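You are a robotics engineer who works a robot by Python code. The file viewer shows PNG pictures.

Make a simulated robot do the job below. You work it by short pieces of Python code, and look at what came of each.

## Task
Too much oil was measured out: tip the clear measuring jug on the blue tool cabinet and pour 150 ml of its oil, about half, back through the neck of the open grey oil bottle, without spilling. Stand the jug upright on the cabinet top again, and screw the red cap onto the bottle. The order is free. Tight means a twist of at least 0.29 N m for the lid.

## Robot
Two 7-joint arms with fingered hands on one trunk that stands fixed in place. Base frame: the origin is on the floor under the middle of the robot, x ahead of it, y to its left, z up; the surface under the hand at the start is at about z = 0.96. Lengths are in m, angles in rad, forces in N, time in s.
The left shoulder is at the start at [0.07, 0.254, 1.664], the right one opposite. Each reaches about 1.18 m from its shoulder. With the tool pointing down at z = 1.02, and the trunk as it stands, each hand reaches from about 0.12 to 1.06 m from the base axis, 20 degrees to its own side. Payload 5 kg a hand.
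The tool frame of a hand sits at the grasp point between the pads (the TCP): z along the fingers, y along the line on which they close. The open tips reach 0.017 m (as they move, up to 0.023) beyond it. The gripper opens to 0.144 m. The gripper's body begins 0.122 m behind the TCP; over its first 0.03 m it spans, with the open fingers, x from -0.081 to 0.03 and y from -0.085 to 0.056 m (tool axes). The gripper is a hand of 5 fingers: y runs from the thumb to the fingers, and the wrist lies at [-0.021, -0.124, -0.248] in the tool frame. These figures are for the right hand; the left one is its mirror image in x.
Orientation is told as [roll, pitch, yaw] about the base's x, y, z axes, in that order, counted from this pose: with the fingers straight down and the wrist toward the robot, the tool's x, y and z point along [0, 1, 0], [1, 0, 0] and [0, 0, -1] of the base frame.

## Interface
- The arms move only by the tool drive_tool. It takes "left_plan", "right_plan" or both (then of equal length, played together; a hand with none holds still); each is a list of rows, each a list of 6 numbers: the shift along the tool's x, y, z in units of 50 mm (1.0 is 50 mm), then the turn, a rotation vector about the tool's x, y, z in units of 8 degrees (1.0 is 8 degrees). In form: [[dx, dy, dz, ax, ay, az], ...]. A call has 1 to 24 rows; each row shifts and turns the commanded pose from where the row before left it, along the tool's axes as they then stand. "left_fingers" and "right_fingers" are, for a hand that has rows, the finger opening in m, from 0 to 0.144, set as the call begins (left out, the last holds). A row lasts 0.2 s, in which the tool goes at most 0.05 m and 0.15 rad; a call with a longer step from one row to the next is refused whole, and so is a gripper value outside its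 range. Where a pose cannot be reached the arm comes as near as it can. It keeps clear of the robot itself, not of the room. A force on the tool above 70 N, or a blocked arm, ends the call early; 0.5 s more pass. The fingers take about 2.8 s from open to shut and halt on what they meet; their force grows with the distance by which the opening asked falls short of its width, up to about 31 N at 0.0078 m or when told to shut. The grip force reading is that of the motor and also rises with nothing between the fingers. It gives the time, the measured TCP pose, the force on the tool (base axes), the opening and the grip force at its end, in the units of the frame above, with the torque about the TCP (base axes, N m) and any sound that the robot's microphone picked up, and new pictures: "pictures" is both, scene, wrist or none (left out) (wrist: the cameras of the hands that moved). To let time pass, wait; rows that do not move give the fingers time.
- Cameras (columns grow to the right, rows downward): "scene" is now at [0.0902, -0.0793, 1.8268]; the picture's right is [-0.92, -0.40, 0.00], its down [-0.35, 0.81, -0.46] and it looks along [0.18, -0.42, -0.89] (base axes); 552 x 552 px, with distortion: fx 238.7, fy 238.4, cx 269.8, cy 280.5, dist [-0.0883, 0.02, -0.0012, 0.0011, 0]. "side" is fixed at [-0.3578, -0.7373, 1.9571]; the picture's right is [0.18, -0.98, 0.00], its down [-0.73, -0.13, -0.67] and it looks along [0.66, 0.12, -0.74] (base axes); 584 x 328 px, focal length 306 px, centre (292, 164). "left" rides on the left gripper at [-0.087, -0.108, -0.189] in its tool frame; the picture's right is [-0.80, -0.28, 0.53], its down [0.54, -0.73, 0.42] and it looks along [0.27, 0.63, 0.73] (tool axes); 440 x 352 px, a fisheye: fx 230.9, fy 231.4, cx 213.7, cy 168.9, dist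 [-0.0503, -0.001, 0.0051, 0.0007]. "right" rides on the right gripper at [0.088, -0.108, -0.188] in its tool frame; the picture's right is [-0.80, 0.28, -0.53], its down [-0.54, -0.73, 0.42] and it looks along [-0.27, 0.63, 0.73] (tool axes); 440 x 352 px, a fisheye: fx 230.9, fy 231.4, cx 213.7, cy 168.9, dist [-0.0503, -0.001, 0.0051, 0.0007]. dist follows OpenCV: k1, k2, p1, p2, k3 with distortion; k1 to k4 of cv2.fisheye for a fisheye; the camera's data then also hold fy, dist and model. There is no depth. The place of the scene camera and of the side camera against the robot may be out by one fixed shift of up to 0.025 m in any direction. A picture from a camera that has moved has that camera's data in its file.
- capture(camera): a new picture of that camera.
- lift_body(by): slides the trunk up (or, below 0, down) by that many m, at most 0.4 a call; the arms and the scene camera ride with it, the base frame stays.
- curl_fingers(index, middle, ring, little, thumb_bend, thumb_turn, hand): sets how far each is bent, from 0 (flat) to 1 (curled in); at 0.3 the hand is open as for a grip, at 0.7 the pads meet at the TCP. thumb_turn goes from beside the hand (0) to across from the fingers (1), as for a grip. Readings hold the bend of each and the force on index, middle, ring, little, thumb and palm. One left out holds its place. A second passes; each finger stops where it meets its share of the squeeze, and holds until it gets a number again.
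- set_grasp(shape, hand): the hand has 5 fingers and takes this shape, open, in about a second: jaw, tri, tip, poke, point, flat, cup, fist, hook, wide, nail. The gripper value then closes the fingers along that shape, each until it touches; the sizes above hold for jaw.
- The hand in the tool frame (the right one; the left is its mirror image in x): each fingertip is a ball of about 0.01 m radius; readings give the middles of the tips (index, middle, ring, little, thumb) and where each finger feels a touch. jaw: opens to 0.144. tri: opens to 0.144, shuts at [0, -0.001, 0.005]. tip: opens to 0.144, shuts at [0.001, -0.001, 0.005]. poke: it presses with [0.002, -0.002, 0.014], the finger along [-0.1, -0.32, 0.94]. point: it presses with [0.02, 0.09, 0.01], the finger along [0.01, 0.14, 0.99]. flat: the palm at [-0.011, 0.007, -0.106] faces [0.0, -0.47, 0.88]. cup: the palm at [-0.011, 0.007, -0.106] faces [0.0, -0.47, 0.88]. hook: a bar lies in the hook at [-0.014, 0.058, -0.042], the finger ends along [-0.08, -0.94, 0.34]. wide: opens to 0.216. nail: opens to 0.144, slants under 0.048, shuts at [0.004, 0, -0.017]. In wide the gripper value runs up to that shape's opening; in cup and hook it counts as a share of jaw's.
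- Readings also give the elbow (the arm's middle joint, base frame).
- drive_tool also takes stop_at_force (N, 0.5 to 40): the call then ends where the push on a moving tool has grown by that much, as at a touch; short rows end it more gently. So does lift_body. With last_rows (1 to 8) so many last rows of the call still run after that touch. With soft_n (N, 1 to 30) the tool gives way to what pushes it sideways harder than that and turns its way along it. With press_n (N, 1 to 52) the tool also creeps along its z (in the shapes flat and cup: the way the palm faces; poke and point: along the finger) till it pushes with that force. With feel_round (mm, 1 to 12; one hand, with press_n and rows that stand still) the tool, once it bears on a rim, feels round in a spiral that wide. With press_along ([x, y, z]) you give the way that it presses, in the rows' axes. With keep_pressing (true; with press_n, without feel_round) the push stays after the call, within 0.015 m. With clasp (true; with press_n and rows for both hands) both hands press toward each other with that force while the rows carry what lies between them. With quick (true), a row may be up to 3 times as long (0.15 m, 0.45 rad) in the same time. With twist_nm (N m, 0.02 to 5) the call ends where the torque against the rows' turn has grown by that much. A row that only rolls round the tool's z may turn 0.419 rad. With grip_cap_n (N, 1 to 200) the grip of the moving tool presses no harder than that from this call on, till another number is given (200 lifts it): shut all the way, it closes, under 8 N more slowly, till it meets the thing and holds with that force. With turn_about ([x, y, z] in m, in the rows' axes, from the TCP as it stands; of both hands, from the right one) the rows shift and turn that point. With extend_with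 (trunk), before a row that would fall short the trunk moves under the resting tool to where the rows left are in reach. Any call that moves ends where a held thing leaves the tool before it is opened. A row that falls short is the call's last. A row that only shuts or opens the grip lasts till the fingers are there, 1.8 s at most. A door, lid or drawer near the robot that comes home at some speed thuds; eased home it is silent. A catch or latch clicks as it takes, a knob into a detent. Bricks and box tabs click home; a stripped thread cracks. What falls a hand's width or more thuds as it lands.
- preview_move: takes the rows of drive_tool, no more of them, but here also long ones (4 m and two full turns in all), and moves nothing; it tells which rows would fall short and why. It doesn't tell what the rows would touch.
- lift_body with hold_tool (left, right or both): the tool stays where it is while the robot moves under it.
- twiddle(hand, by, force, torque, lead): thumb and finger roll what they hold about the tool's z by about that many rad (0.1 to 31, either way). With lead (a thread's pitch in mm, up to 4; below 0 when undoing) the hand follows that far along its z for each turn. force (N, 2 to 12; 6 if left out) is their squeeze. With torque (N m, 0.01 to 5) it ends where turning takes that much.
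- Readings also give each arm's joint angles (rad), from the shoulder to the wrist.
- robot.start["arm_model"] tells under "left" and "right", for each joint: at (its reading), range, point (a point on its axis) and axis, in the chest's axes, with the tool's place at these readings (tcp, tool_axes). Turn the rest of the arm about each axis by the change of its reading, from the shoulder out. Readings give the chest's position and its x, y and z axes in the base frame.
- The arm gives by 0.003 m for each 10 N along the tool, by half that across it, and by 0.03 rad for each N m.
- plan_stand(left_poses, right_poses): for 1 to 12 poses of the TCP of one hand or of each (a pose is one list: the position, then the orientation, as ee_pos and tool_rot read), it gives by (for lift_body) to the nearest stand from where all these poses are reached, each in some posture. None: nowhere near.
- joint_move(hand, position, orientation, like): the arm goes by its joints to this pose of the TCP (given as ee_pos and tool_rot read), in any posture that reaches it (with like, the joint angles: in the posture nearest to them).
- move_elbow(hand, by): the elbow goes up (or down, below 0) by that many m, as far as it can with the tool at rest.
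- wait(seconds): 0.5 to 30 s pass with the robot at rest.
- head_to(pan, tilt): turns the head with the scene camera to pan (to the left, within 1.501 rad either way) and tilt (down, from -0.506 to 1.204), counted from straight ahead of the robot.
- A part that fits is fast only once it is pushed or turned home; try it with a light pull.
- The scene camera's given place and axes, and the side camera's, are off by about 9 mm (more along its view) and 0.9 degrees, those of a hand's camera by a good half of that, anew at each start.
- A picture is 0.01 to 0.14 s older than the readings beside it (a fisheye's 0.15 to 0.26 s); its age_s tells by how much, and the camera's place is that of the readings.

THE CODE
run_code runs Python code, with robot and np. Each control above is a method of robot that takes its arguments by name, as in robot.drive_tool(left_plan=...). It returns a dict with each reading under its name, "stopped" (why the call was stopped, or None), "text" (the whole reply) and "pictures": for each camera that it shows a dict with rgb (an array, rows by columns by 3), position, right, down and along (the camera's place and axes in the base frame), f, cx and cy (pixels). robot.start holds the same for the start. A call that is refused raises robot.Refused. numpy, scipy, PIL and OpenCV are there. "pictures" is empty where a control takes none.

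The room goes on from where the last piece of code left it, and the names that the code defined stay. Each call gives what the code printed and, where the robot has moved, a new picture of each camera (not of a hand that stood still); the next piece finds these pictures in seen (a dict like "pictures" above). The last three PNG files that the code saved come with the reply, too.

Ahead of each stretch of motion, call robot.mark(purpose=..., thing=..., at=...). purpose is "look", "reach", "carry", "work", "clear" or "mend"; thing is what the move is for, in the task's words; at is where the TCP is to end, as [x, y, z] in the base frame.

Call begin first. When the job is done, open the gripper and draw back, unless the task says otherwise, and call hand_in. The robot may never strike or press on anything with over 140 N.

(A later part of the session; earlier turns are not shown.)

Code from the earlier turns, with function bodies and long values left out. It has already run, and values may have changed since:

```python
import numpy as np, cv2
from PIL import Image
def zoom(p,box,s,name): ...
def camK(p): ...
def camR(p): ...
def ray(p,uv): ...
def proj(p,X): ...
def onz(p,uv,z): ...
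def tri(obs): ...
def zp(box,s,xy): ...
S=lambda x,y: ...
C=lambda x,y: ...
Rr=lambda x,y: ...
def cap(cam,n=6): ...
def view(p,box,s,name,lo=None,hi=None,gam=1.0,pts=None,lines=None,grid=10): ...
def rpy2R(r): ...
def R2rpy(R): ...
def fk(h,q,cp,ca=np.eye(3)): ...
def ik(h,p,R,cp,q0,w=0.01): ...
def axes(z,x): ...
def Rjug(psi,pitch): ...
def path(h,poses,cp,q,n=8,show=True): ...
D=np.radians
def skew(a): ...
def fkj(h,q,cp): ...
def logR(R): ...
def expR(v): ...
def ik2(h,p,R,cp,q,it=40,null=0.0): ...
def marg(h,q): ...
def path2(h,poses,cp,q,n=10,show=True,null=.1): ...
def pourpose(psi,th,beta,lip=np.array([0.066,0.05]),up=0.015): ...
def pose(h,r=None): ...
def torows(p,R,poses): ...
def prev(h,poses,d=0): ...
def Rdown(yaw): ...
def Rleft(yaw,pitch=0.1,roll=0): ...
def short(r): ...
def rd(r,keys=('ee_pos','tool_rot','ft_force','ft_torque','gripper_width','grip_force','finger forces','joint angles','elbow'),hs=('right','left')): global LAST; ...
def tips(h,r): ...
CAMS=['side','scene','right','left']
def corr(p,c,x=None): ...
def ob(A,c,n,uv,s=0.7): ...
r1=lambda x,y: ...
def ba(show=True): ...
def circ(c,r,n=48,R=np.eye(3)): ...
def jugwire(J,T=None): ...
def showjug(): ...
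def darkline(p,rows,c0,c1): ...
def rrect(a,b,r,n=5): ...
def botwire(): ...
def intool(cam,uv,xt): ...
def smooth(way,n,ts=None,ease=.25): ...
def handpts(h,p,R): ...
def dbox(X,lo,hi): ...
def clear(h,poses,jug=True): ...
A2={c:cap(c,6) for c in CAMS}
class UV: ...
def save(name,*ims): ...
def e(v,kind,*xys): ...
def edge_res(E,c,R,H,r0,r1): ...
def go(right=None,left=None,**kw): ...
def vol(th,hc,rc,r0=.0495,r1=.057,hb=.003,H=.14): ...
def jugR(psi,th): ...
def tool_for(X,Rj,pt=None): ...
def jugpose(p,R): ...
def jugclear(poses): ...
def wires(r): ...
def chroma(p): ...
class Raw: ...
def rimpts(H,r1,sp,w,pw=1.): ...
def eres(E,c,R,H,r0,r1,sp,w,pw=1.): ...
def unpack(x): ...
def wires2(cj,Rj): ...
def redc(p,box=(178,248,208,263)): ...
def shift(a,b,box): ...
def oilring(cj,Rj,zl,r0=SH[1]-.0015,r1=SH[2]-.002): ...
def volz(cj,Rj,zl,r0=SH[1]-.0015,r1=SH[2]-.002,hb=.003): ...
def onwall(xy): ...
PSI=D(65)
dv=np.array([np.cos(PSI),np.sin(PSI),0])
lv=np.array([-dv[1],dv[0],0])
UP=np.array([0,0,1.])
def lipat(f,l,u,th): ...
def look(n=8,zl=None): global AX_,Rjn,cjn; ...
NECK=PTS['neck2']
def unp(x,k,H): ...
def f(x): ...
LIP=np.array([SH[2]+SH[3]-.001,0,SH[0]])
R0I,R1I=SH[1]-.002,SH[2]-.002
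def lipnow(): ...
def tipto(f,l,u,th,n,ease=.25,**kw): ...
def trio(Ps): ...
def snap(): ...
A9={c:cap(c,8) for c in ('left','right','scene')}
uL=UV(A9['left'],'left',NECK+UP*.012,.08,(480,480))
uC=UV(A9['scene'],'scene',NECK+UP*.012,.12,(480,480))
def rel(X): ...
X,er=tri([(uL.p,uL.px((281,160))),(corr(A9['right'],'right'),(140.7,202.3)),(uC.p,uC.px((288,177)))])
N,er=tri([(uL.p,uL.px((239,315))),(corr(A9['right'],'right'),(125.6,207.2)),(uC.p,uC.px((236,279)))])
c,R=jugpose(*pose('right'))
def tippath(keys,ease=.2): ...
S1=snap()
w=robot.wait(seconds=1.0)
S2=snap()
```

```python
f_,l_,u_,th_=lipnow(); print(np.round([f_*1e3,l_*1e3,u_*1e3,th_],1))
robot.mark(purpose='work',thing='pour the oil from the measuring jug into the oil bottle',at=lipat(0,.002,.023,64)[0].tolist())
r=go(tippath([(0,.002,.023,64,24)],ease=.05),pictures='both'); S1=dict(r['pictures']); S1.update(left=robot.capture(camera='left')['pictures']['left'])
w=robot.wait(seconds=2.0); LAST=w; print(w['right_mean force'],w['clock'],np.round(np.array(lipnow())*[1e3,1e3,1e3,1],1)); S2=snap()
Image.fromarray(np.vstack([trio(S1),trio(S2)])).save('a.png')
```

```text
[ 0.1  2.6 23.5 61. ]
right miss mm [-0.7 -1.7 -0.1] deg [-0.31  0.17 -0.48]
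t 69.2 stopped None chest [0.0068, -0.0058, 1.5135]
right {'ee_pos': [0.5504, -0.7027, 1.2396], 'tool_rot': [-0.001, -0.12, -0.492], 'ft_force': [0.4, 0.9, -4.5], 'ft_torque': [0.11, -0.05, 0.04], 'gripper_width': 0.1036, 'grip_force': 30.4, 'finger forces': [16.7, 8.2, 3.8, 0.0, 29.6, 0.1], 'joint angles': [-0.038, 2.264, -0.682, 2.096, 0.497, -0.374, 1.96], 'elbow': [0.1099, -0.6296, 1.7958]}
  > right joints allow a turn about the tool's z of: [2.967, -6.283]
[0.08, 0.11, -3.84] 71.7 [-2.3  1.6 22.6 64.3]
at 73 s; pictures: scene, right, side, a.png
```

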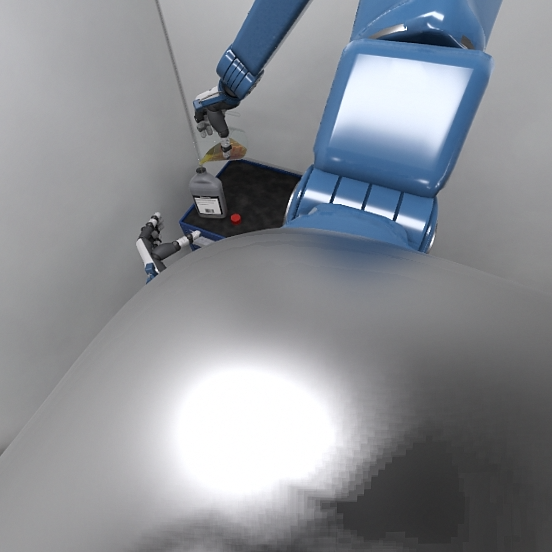

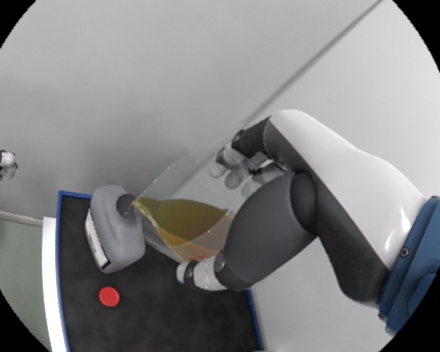

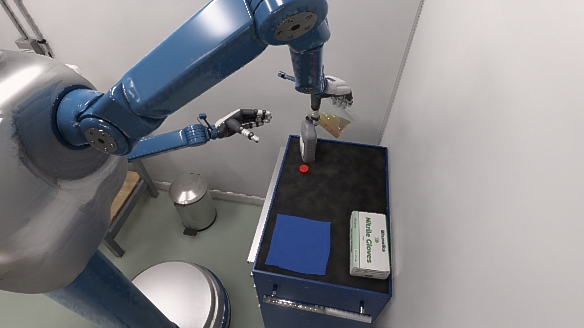

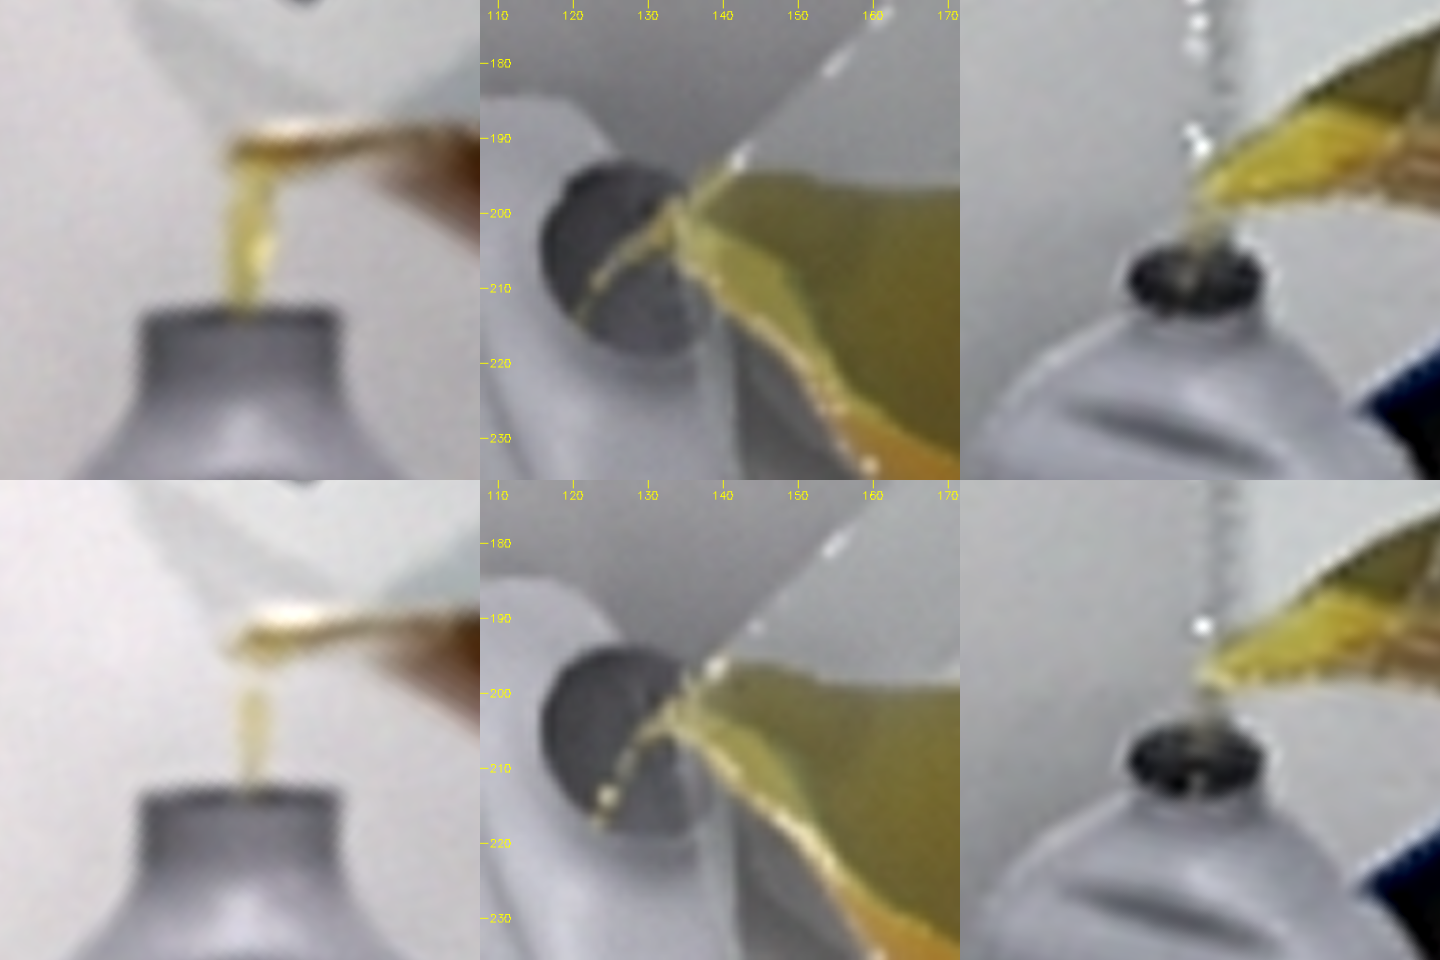

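```python
robot.mark(purpose='work',thing='pour the oil from the measuring jug into the oil bottle',at=lipat(-.001,.002,.0225,66.5)[0].tolist())
r=go(tippath([(-.001,.0017,.0225,66.5,18)],ease=.05),pictures='both'); S1=dict(r['pictures']); S1.update(left=robot.capture(camera='left')['pictures']['left'])
FW=[]
for i in range(3):
    w=robot.wait(seconds=3.0); LAST=w; print(w['right_mean force'],w['clock'],w['right_ft_torque'])
print(np.round(np.array(lipnow())*[1e3,1e3,1e3,1],1)); S2=snap()
Image.fromarray(np.vstack([trio(S1),trio(S2)])).save('a.png')
A10={c:cap(c,4) for c in ('left','right')}; c,R=jugpose(*pose('right')); jc=c+R[:,2]*.075
print([(z,round(volz(c,R,z,R0I,R1I))) for z in (1.196,1.198,1.2,1.202)],redc(A10['right']))
W=wires2(c,R)+[(oilring(c,R,1.198,R0I,R1I),(255,255,0))]; vL10=UV(A10['left'],'left',jc,.2,(800,800))
save('b.png',vL10.img(lo=20,hi=175,gam=1.2,lines=W),view(corr(A10['right'],'right'),(115,145,229,259),7,None,lines=W)[np.r_[0:798,797,797]])
```

```text
right miss mm [ 0.1  2.1 -0.3] deg [ 0.24 -0.12  0.04]
t 76.7 stopped None chest [0.0064, -0.0058, 1.5135]
right {'ee_pos': [0.5519, -0.6981, 1.2421], 'tool_rot': [-0.034, -0.122, -0.479], 'ft_force': [0.1, -0.6, -2.6], 'ft_torque': [0.16, 0.03, 0.01], 'gripper_width': 0.1043, 'grip_force': 30.5, 'finger forces': [17.0, 8.3, 2.5, 0.1, 28.9, 0.0], 'joint angles': [-0.061, 2.278, -0.658, 2.107, 0.503, -0.403, 1.948], 'elbow': [0.1128, -0.6219, 1.7999]}
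  > right joints allow a turn about the tool's z of: [2.793, -6.283]
[-0.05, 0.13, -3.37] 80.2 [0.14, -0.05, 0.02]
[0.06, -0.18, -3.29] 83.3 [0.13, -0.05, 0.0]
[0.01, 0.05, -3.3] 86.5 [0.09, -0.03, 0.0]
[ 1.4  2.3 22.5 66.2]
[(1.196, 121), (1.198, 138), (1.2, 156), (1.202, 176)] [197.5314 256.7998]
at 88 s; pictures: scene, right, side, a.png, b.png
```

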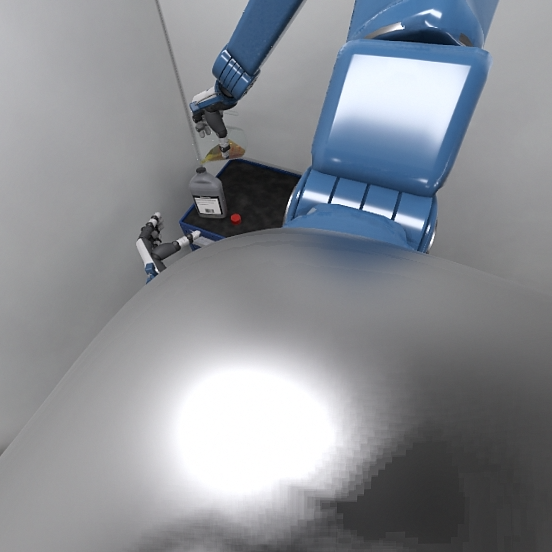

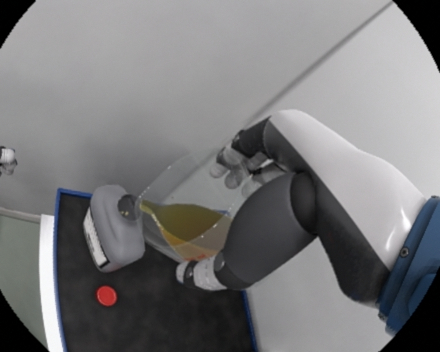

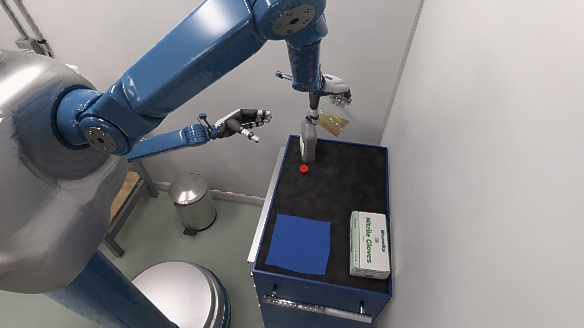

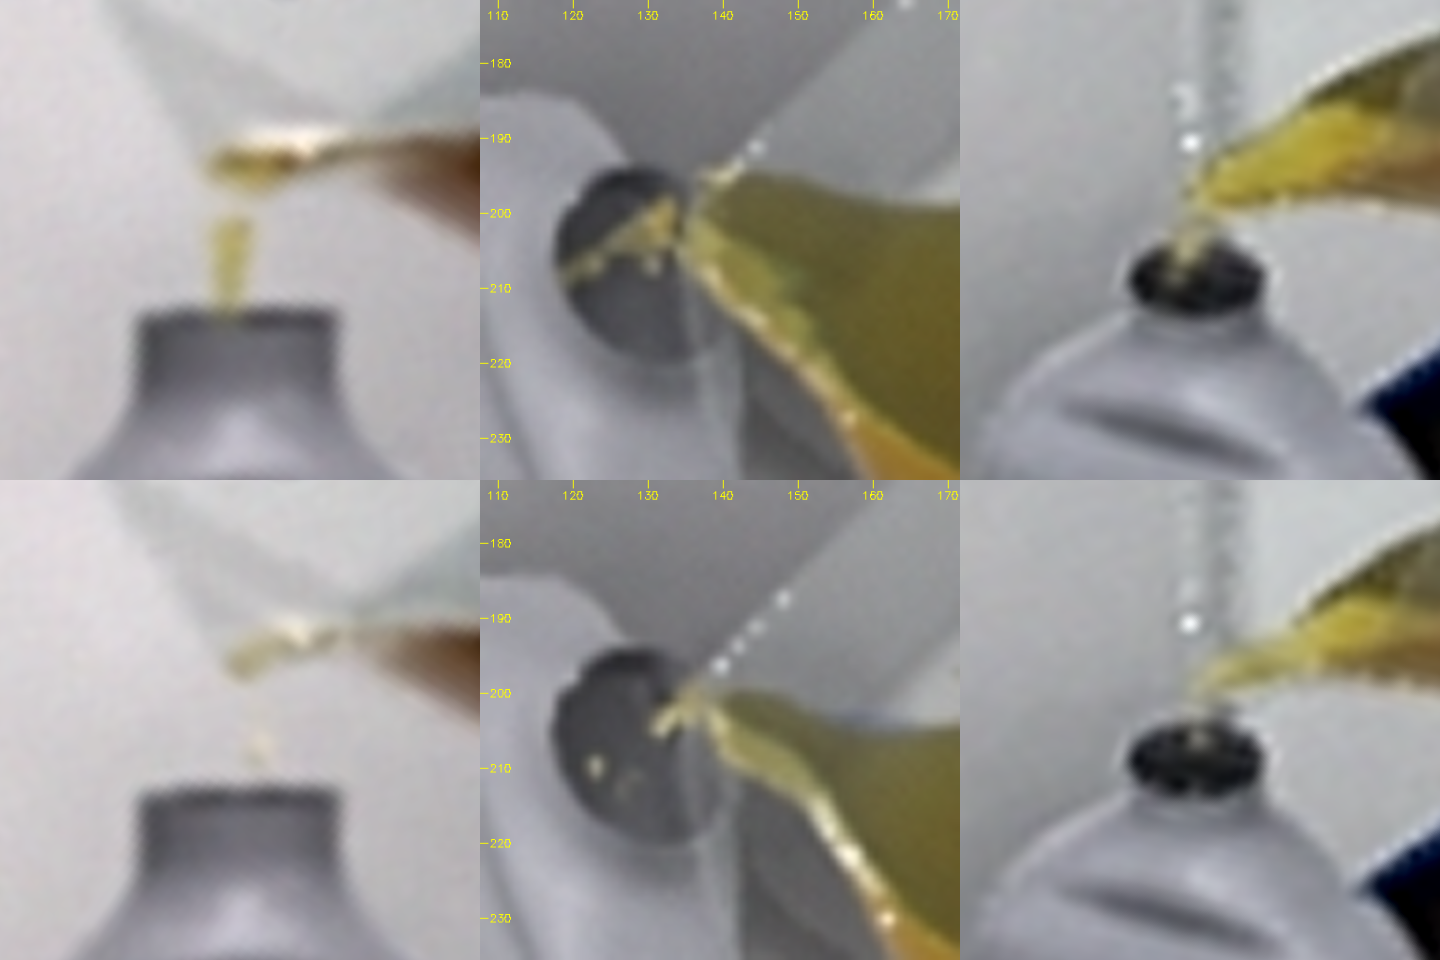

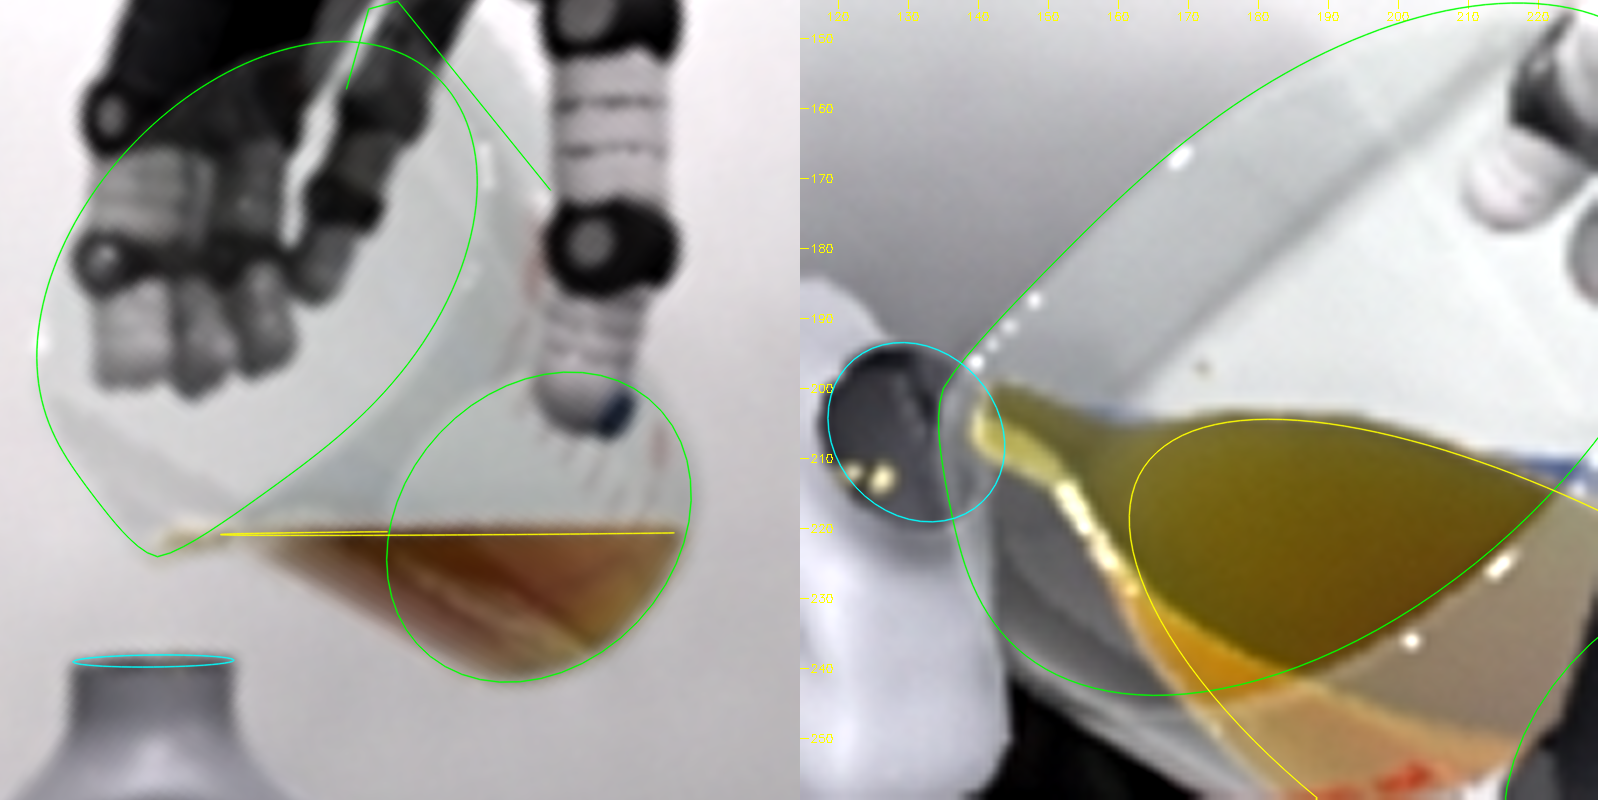

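```python
f_,l_,u_,th_=lipnow()
robot.mark(purpose='work',thing='pour the oil from the measuring jug into the oil bottle',at=lipat(0.0005,.002,.0225,th_+2.6)[0].tolist())
r=go(tippath([(.0005,.002,.0225,th_+2.6,20)],ease=.05),pictures='both'); S1=dict(r['pictures']); S1.update(left=robot.capture(camera='left')['pictures']['left'])
w=robot.wait(seconds=6.0); print(w['right_mean force'],w['clock'])
w=robot.wait(seconds=15.0); LAST=w; print(w['right_mean force'],w['clock'])
print(np.round(np.array(lipnow())*[1e3,1e3,1e3,1],1)); S2=snap()
Image.fromarray(np.vstack([trio(S1),trio(S2)])).save('a.png')
A11={c:cap(c,6) for c in ('left','right')}; ST11=LAST; c,R=jugpose(*pose('right')); jc=c+R[:,2]*.075
print([(z,round(volz(c,R,z,R0I,R1I))) for z in (1.196,1.198,1.2,1.202)],redc(A11['right']))
W=wires2(c,R)+[(oilring(c,R,1.2,R0I,R1I),(255,255,0))]; vL11=UV(A11['left'],'left',jc,.2,(800,800))
save('b.png',vL11.img(lo=20,hi=175,gam=1.2,lines=W),view(corr(A11['right'],'right'),(115,145,229,259),7,None,lines=W)[np.r_[0:798,797,797]])
```

```text
right miss mm [-0.1  1.1 -0.1] deg [-0.18 -0.31  0.06]
t 92.6 stopped None chest [0.0063, -0.0058, 1.5136]
right {'ee_pos': [0.5529, -0.6958, 1.2451], 'tool_rot': [-0.08, -0.13, -0.473], 'ft_force': [0.6, 0.6, -3.3], 'ft_torque': [0.16, -0.04, -0.04], 'gripper_width': 0.1049, 'grip_force': 30.8, 'finger forces': [16.3, 8.1, 3.4, 0.1, 28.6, 0.0], 'joint angles': [-0.087, 2.3, -0.63, 2.126, 0.51, -0.447, 1.943], 'elbow': [0.1224, -0.6143, 1.8099]}
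  > right joints allow a turn about the tool's z of: [2.618, -6.283]
[0.02, -0.09, -3.06] 99.1
[-0.03, -0.01, -2.96] 114.3
[ 1.7  2.  22.5 68.9]
[(1.196, 83), (1.198, 97), (1.2, 113), (1.202, 131)] [197.5175 256.8169]
at 116 s; pictures: scene, right, side, a.png, b.png
```

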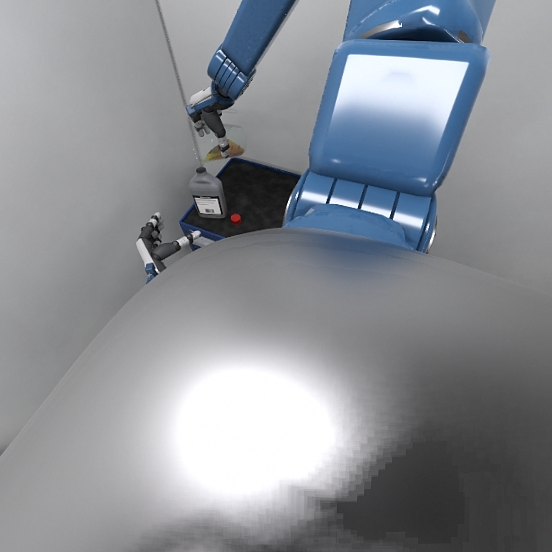

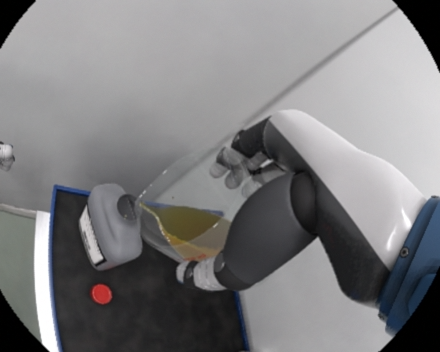

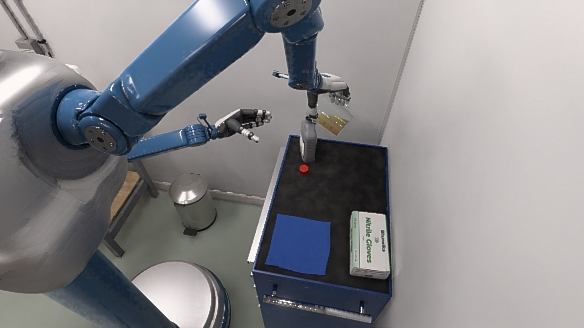

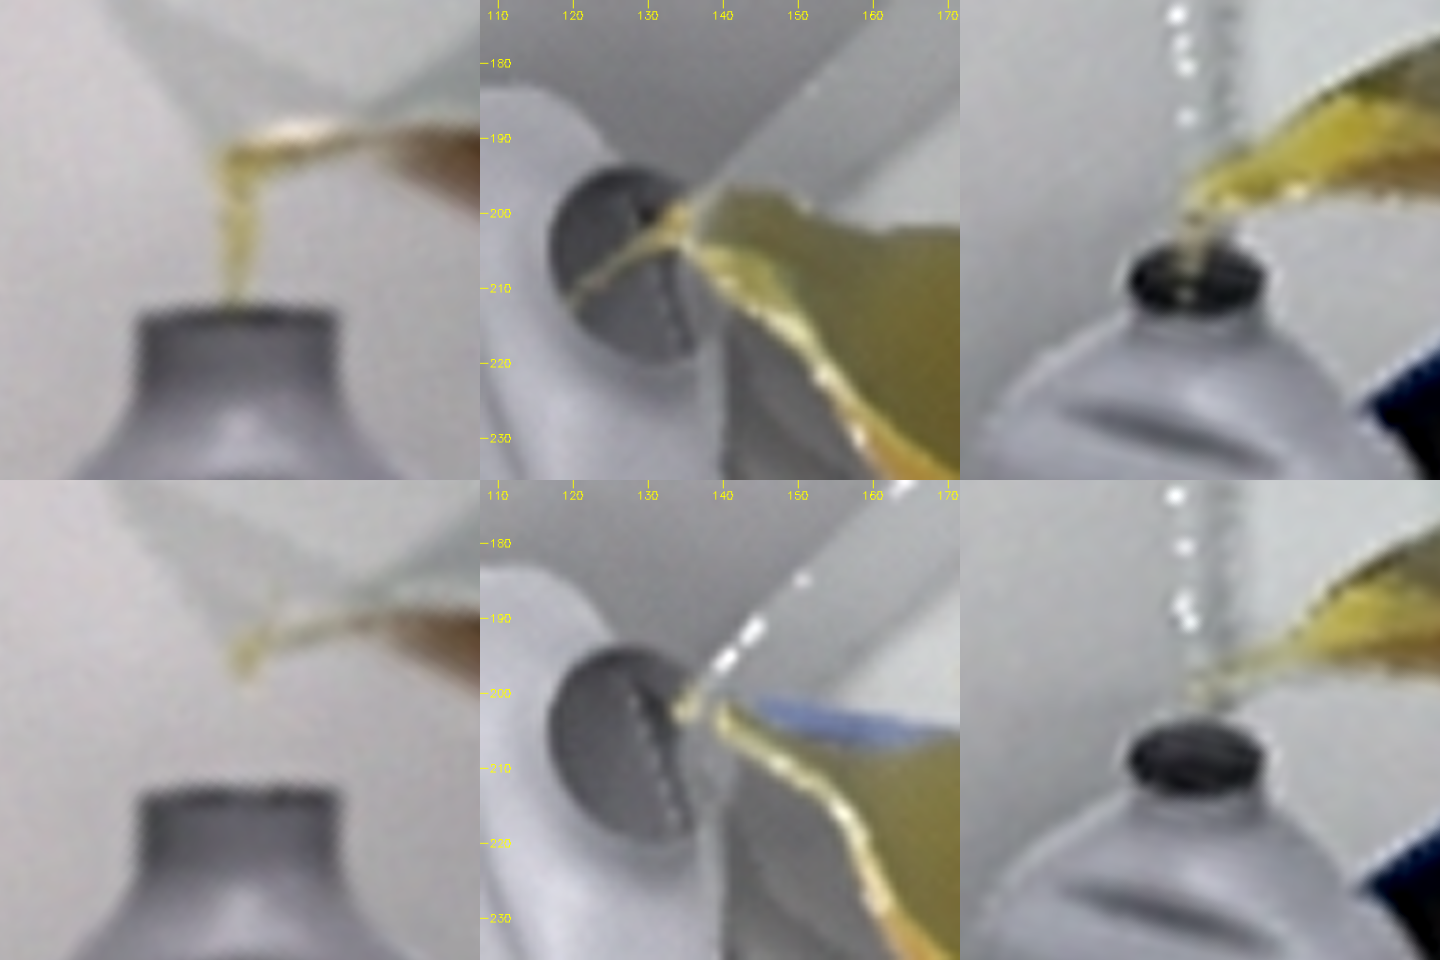

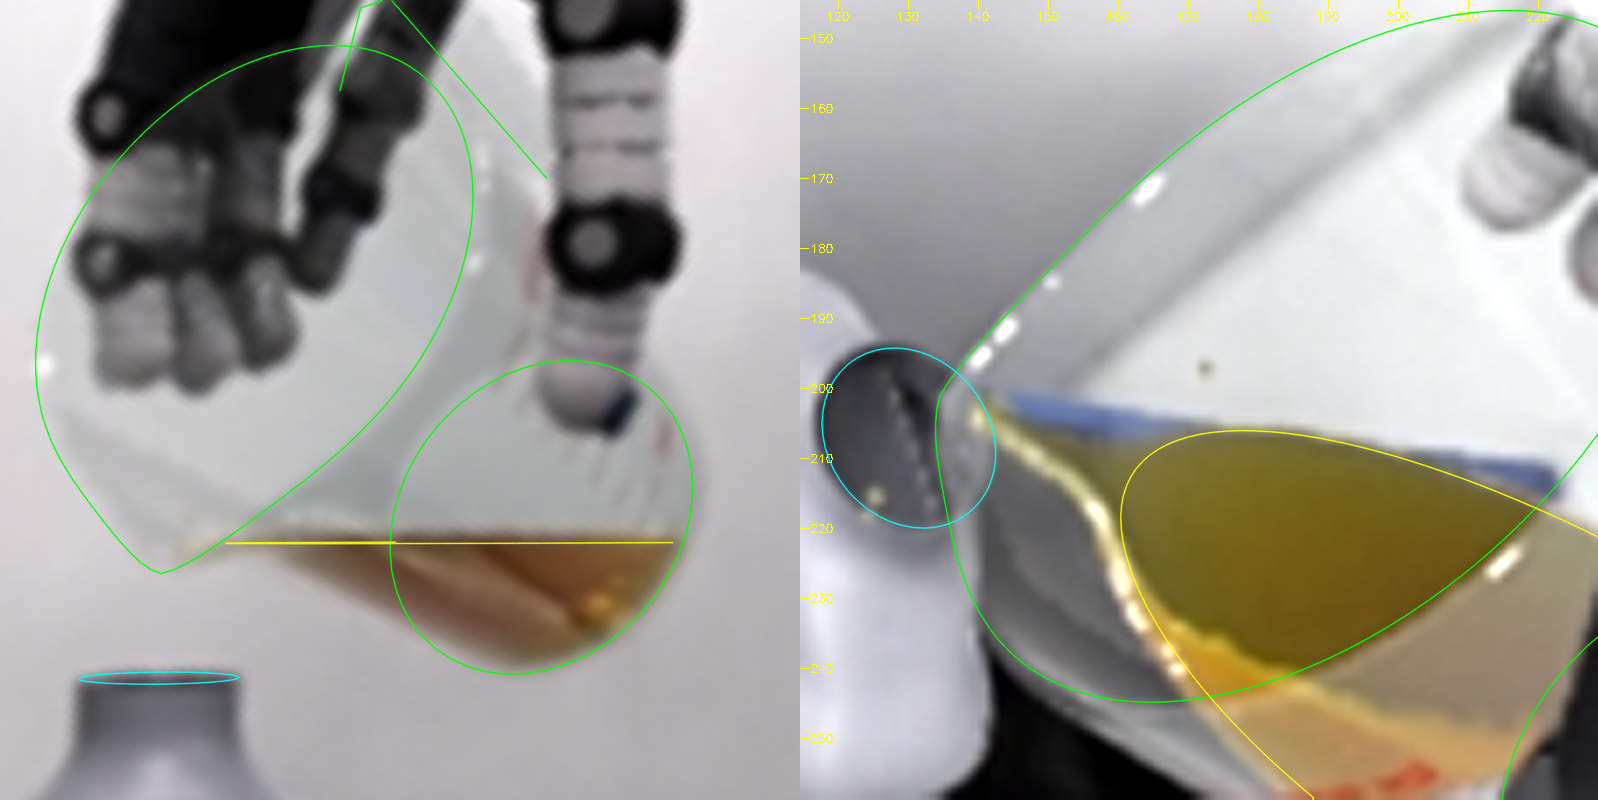

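```python
P=tippath([(.001,.002,.028,55,12)],ease=.3)
robot.mark(purpose='work',thing='tip the measuring jug back to end the pour',at=P[-1][0].tolist())
r=go(P); S1=snap()
Image.fromarray(trio(S1)).save('a.png')
```

```text
right miss mm [ 0.1 -2.   0. ] deg [-0.04  0.16 -0.21]
t 118.6 stopped None chest [0.0056, -0.0052, 1.5133]
right {'ee_pos': [0.549, -0.7076, 1.2328], 'tool_rot': [0.161, -0.109, -0.506], 'ft_force': [-0.5, -0.2, -1.7], 'ft_torque': [0.1, 0.0, 0.01], 'gripper_width': 0.1032, 'grip_force': 31.1, 'finger forces': [16.5, 8.2, 4.5, 0.0, 29.7, 0.0], 'joint angles': [0.084, 2.189, -0.789, 2.039, 0.478, -0.225, 1.972], 'elbow': [0.075, -0.6491, 1.7654]}
  > right joints allow a turn about the tool's z of: [2.967, -6.283]
at 119 s; pictures: scene, right, side, a.png
```

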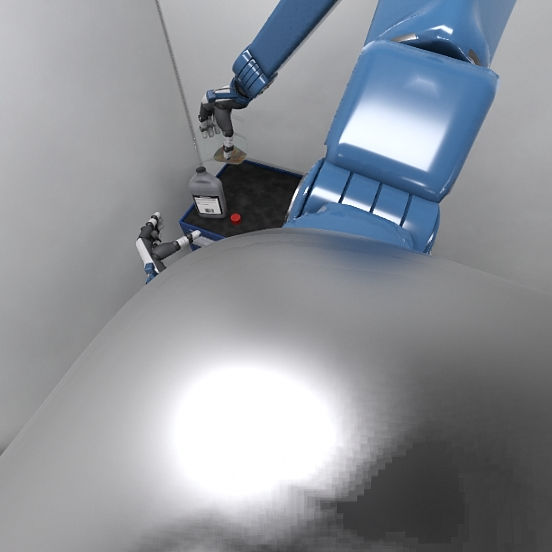

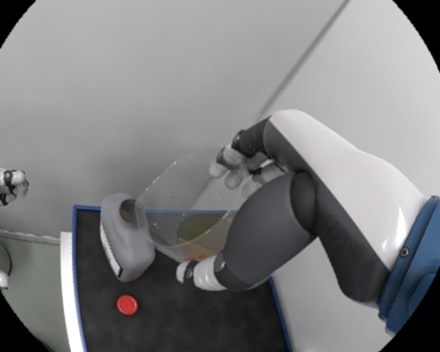

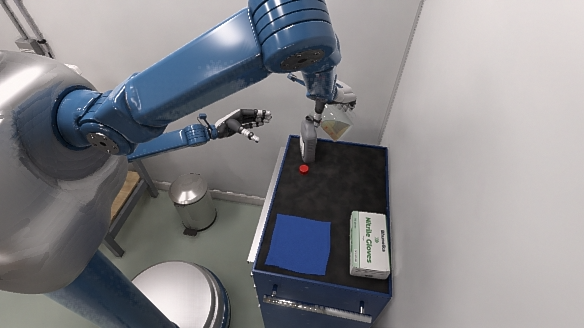

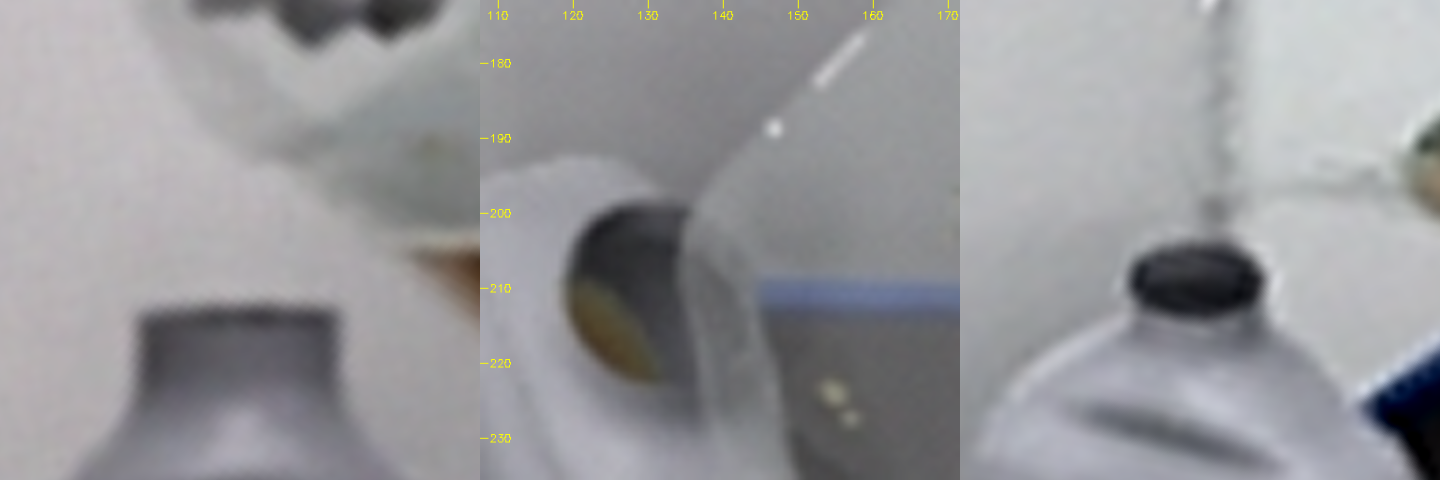

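```python
HOME=np.array([.4705,-.875,.965]); O3=np.zeros(3)
way=[pose('right'),tool_for(NECK-dv*.09+[0,0,.05],jugR(D(46),D(24))),tool_for(HOME+[.003,.012,.06],jugR(D(19),D(2)),O3),tool_for(HOME+[0,0,.012],jugR(D(17),0),O3)]
RP=smooth(way,24,ts=[0,.36,.8,1],ease=.2)
c1,c2=clear('right',RP,jug=False),jugclear(RP); pv=short(robot.preview_move(right_plan=torows(*pose('right'),RP))); print(c1,c2,pv)
q,_,_=path2('right',RP[5::6],np.array(LAST['chest position']),np.array(LAST['right_joint angles']),n=6)
assert min(v[0] for v in list(c1.values())+list(c2.values()))>0.008 and pv=='ok'
robot.mark(purpose='carry',thing='clear measuring jug',at=tool_for(HOME,jugR(D(17),0),O3)[0].tolist())
r=go(RP); ST12=r
A12={c:cap(c,8) for c in CAMS}; c,R=jugpose(*pose('right')); W=wires2(c,R)[:3]
vL12=UV(A12['left'],'left',c+[-.02,0,.07],.22,(800,800))
save('a.png',vL12.img(gam=1.1,lines=W),view(corr(A12['right'],'right'),(125,140,285,300),5,None,lines=W,grid=20))
save('b.png',UV(A12['scene'],'scene',c+[0,0,.07],.24,(700,700)).img(lines=W),UV(A12['side'],'side',c+[0,0,.07],.24,(700,700)).img(lines=W)); print(redc(A12['right']))
```

```text
{'wall': (0.019, 23, 5), 'front': (0.269, 0, 0), 'top': (0.055, 23, 3), 'box': (0.036, 23, 13), 'bottle': (0.089, 0, 4)} {'bottle': (0.023, 0), 'wall': (0.066, 22), 'top': (0.012, 23)} ok
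[ 0.53  2.09 -1.21  1.96  0.5  -0.05  2.05] err 0.000 marg 0.40 elbow [-0.02 -0.68  1.7 ] wrist [ 0.3  -0.75  1.42]
[ 1.44  2.09 -1.93  1.88  0.43 -0.1   2.14] err 0.000 marg 0.48 elbow [-0.13 -0.68  1.53] wrist [ 0.24 -0.79  1.33]
[ 2.14  2.3  -2.36  1.78  0.24 -0.23  2.2 ] err 0.000 marg 0.20 elbow [-0.17 -0.62  1.33] wrist [ 0.22 -0.78  1.22]
[ 2.28  2.37 -2.45  1.69  0.18 -0.17  2.18] err 0.000 marg 0.12 elbow [-0.16 -0.6   1.29] wrist [ 0.21 -0.79  1.17]
right miss mm [-1.5  0.3 -0. ] deg [-0.25  0.3   0.34]
t 124.4 stopped None chest [0.0035, -0.0067, 1.5135]
right {'ee_pos': [0.4678, -0.8752, 1.0759], 'tool_rot': [1.114, -0.013, -1.397], 'ft_force': [0.1, -0.6, -3.1], 'ft_torque': [-0.01, -0.01, 0.0], 'gripper_width': 0.1033, 'grip_force': 30.9, 'finger forces': [15.8, 8.4, 4.8, 0.0, 28.8, 0.0], 'joint angles': [2.25, 2.349, -2.447, 1.689, 0.068, -0.162, 2.306], 'elbow': [-0.1544, -0.6036, 1.2982]}
  > right joints allow a turn about the tool's z of: [2.618, -2.269]
[197.3131 257.505 ]
at 124 s; pictures: scene, right, side, a.png, b.png
```

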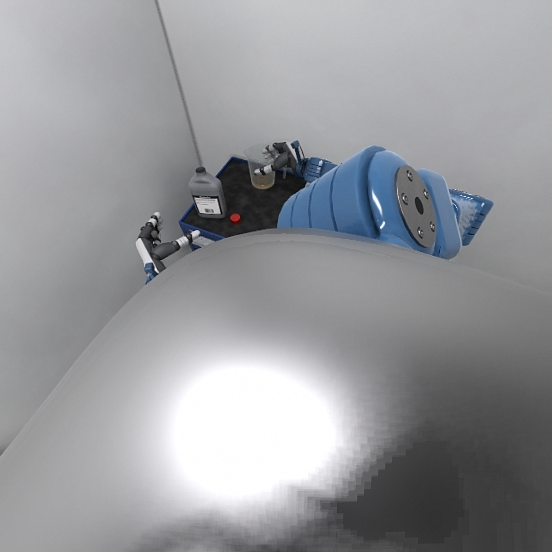

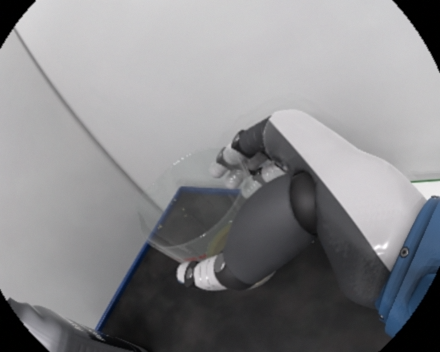

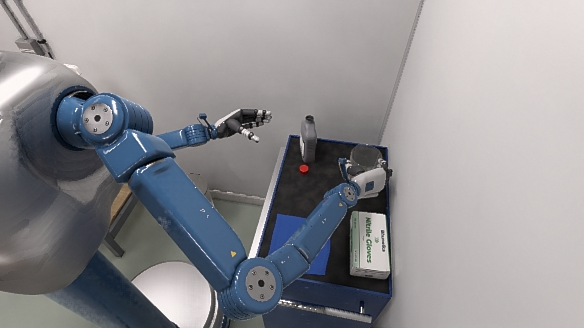

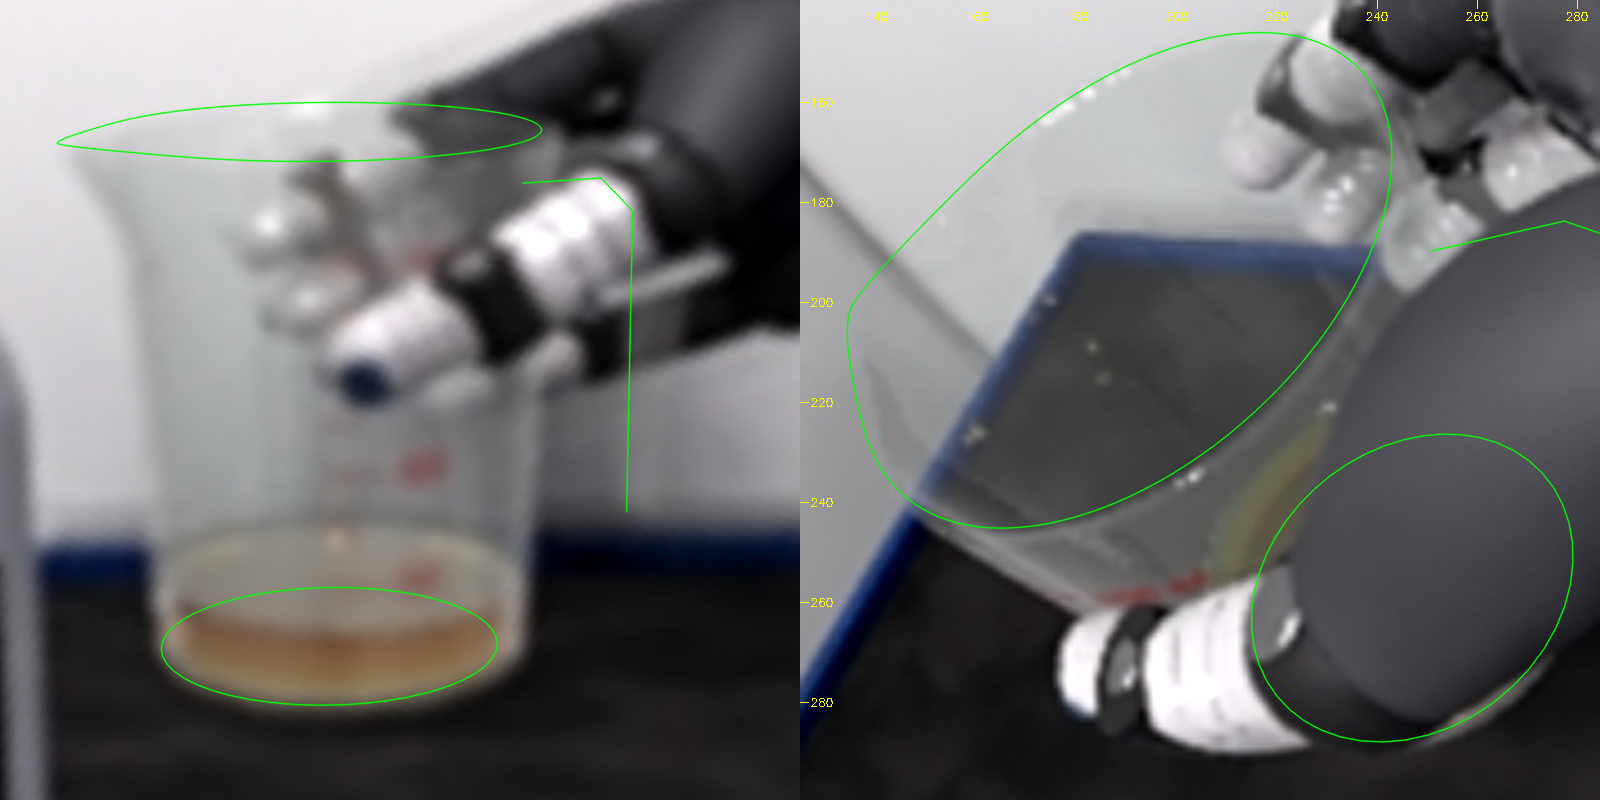

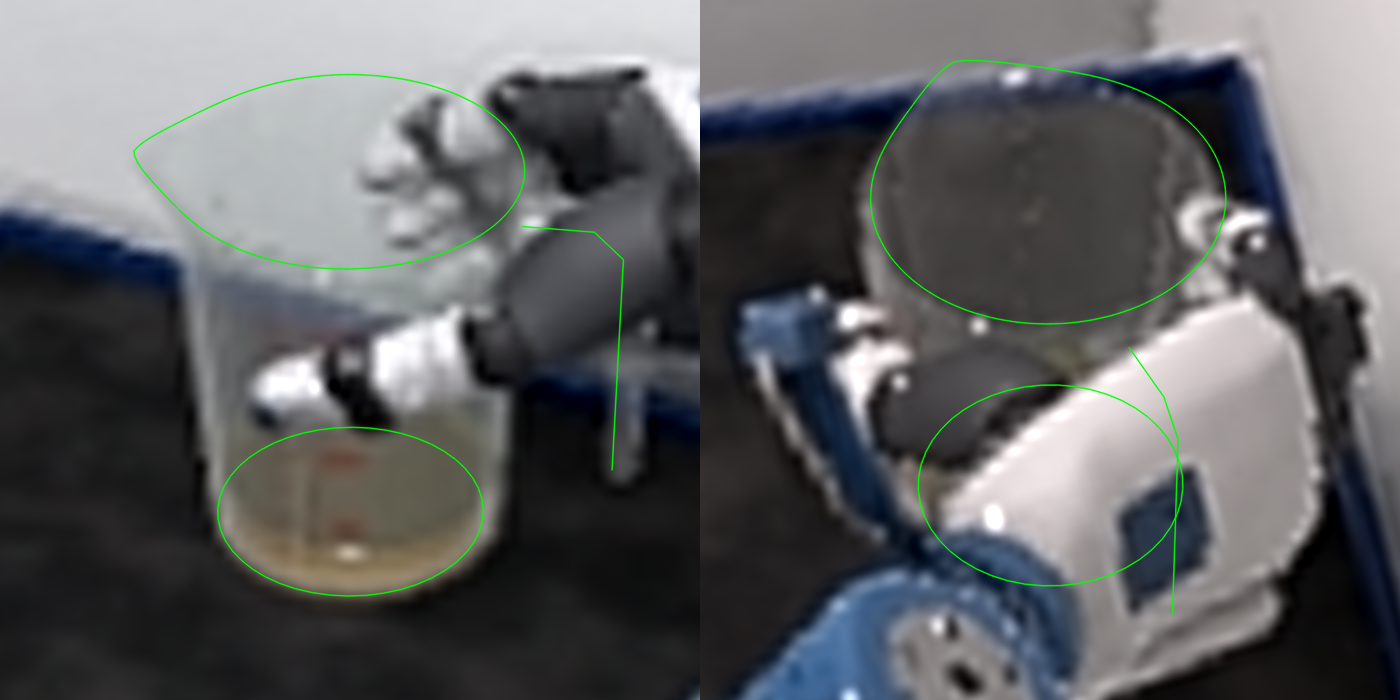

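```python
A12={c:cap(c,20) for c in ('left','scene')}
def unwrap(p,cam,c,az0,az,hs):
    q=corr(p,cam); A_,H_=np.meshgrid(az0+az,hs); r_=np.interp(H_,[0,.14],[.0505,.058])
    X=np.stack([c[0]+r_*np.cos(A_),c[1]+r_*np.sin(A_),c[2]+H_],-1).reshape(-1,3); uv=proj(q,X).reshape(*A_.shape,2).astype(np.float32)
    return cv2.remap(p['f32'].astype(np.float32),uv[...,0],uv[...,1],cv2.INTER_CUBIC)
az=D(np.linspace(-45,60,420)); hs=np.linspace(.09,-.01,801)
c12=jugpose(*pose('right'))[0]+[-.003,0,-.001]
U0=unwrap(A2['left'],'left',np.array([.4695,-.881,.965]),D(90),az,hs); U1=unwrap(A12['left'],'left',c12,D(90),az,hs)
def show(U):
    a=(np.clip((U-20)/140,0,1)*255).astype(np.uint8).copy()
    for h in range(0,90,5): y=int((.09-h/1e3)/.1*800); cv2.line(a,(0,y),(14,y),(255,255,0),1); cv2.putText(a,str(h),(16,y+4),0,.4,(255,255,0),1)
    return a
def red(U): 
    g=(U[...,0]-U[...,1])/(U.mean(2)+10); return np.repeat((np.clip((g+.05)/.45,0,1)*255).astype(np.uint8)[...,None],3,2)
save('a.png',show(U0),show(U1),red(U0),red(U1))
```

```text
at 124 s; pictures: a.png
```

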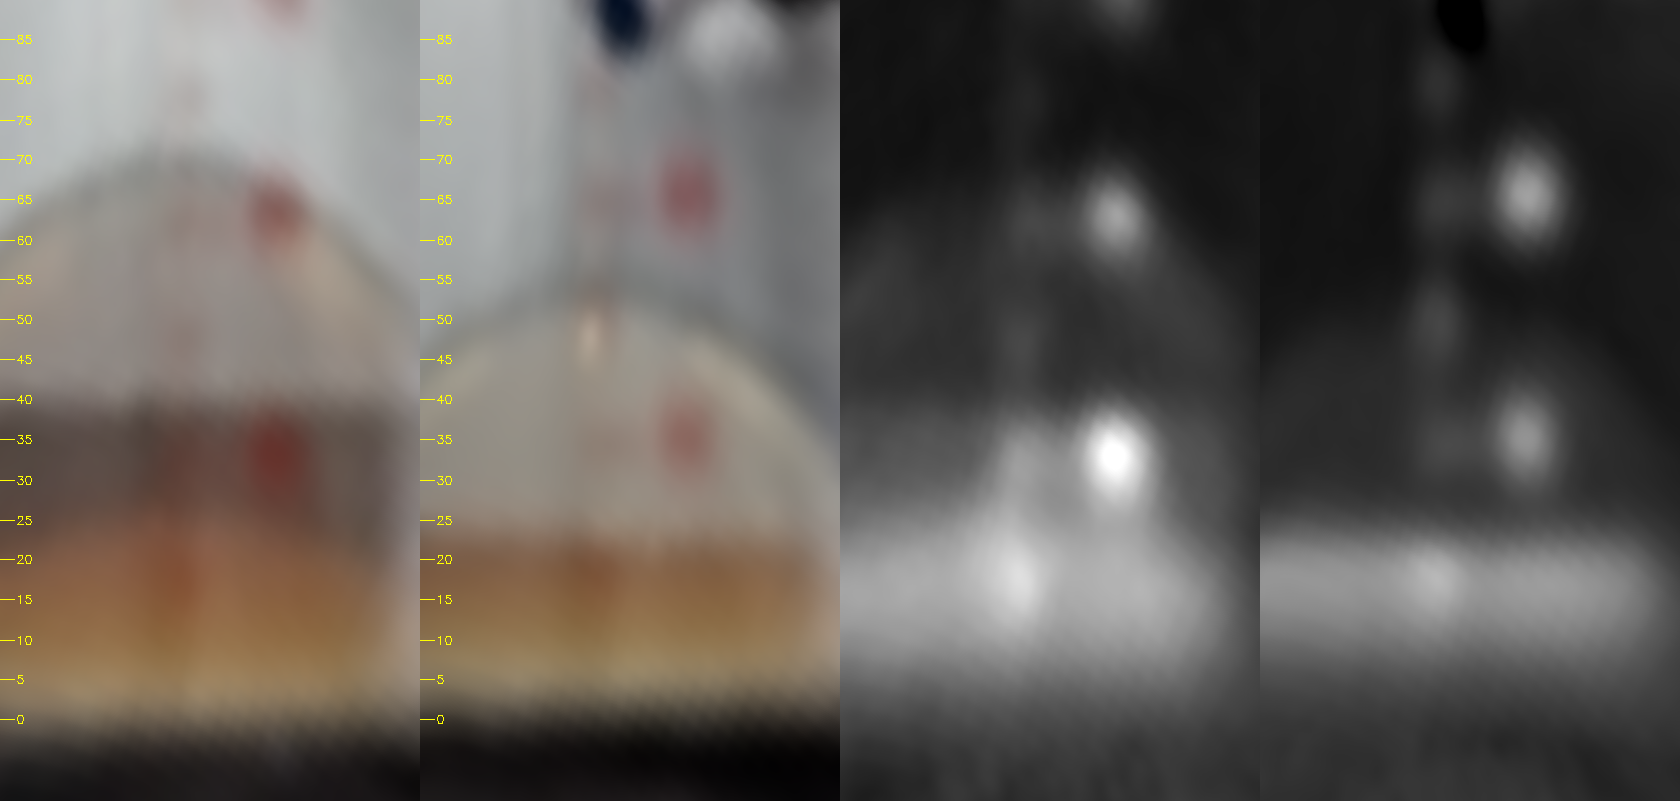

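```python
p,R=pose('right'); RP=[(p+[0,0,-.002*(i+1)],R) for i in range(9)]
robot.mark(purpose='carry',thing='clear measuring jug',at=(p+[0,0,-.011]).tolist())
r=go(RP,stop_at_force=3.5)
w=robot.wait(seconds=.5); LAST=w; print(w['right_mean force'],w['right_ft_torque'],w['right_ee_pos'])
```

```text
right miss mm [ 1.1 -0.7  3.2] deg [ 0.01 -0.06  0.  ]
t 126.9 stopped stopped in row 9 (right hand): the force on the tool changed by as much as was asked; the commanded pose now lies on the row's line, as far along as the tool got chest [0.004, -0.0057, 1.5135]
right {'ee_pos': [0.4689, -0.8759, 1.0611], 'tool_rot': [1.115, -0.013, -1.397], 'ft_force': [0.5, 0.5, -0.2], 'ft_torque': [0.02, -0.05, -0.02], 'gripper_width': 0.1033, 'grip_force': 31.0, 'finger forces': [15.9, 7.9, 3.2, 0.1, 27.6, 0.0], 'joint angles': [2.286, 2.361, -2.473, 1.656, 0.058, -0.141, 2.288], 'elbow': [-0.1494, -0.5981, 1.2864]}
  > right joints allow a turn about the tool's z of: [2.443, -2.094]
  > stopped in row 9 (right hand): the force on the tool changed by as much as was asked; the commanded pose now lies on the row's line, as far along as the tool got
[0.1, 0.32, -0.22] [0.0, 0.01, 0.01] [0.4689, -0.8757, 1.0613]
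at 127 s; pictures: scene, right, side
```

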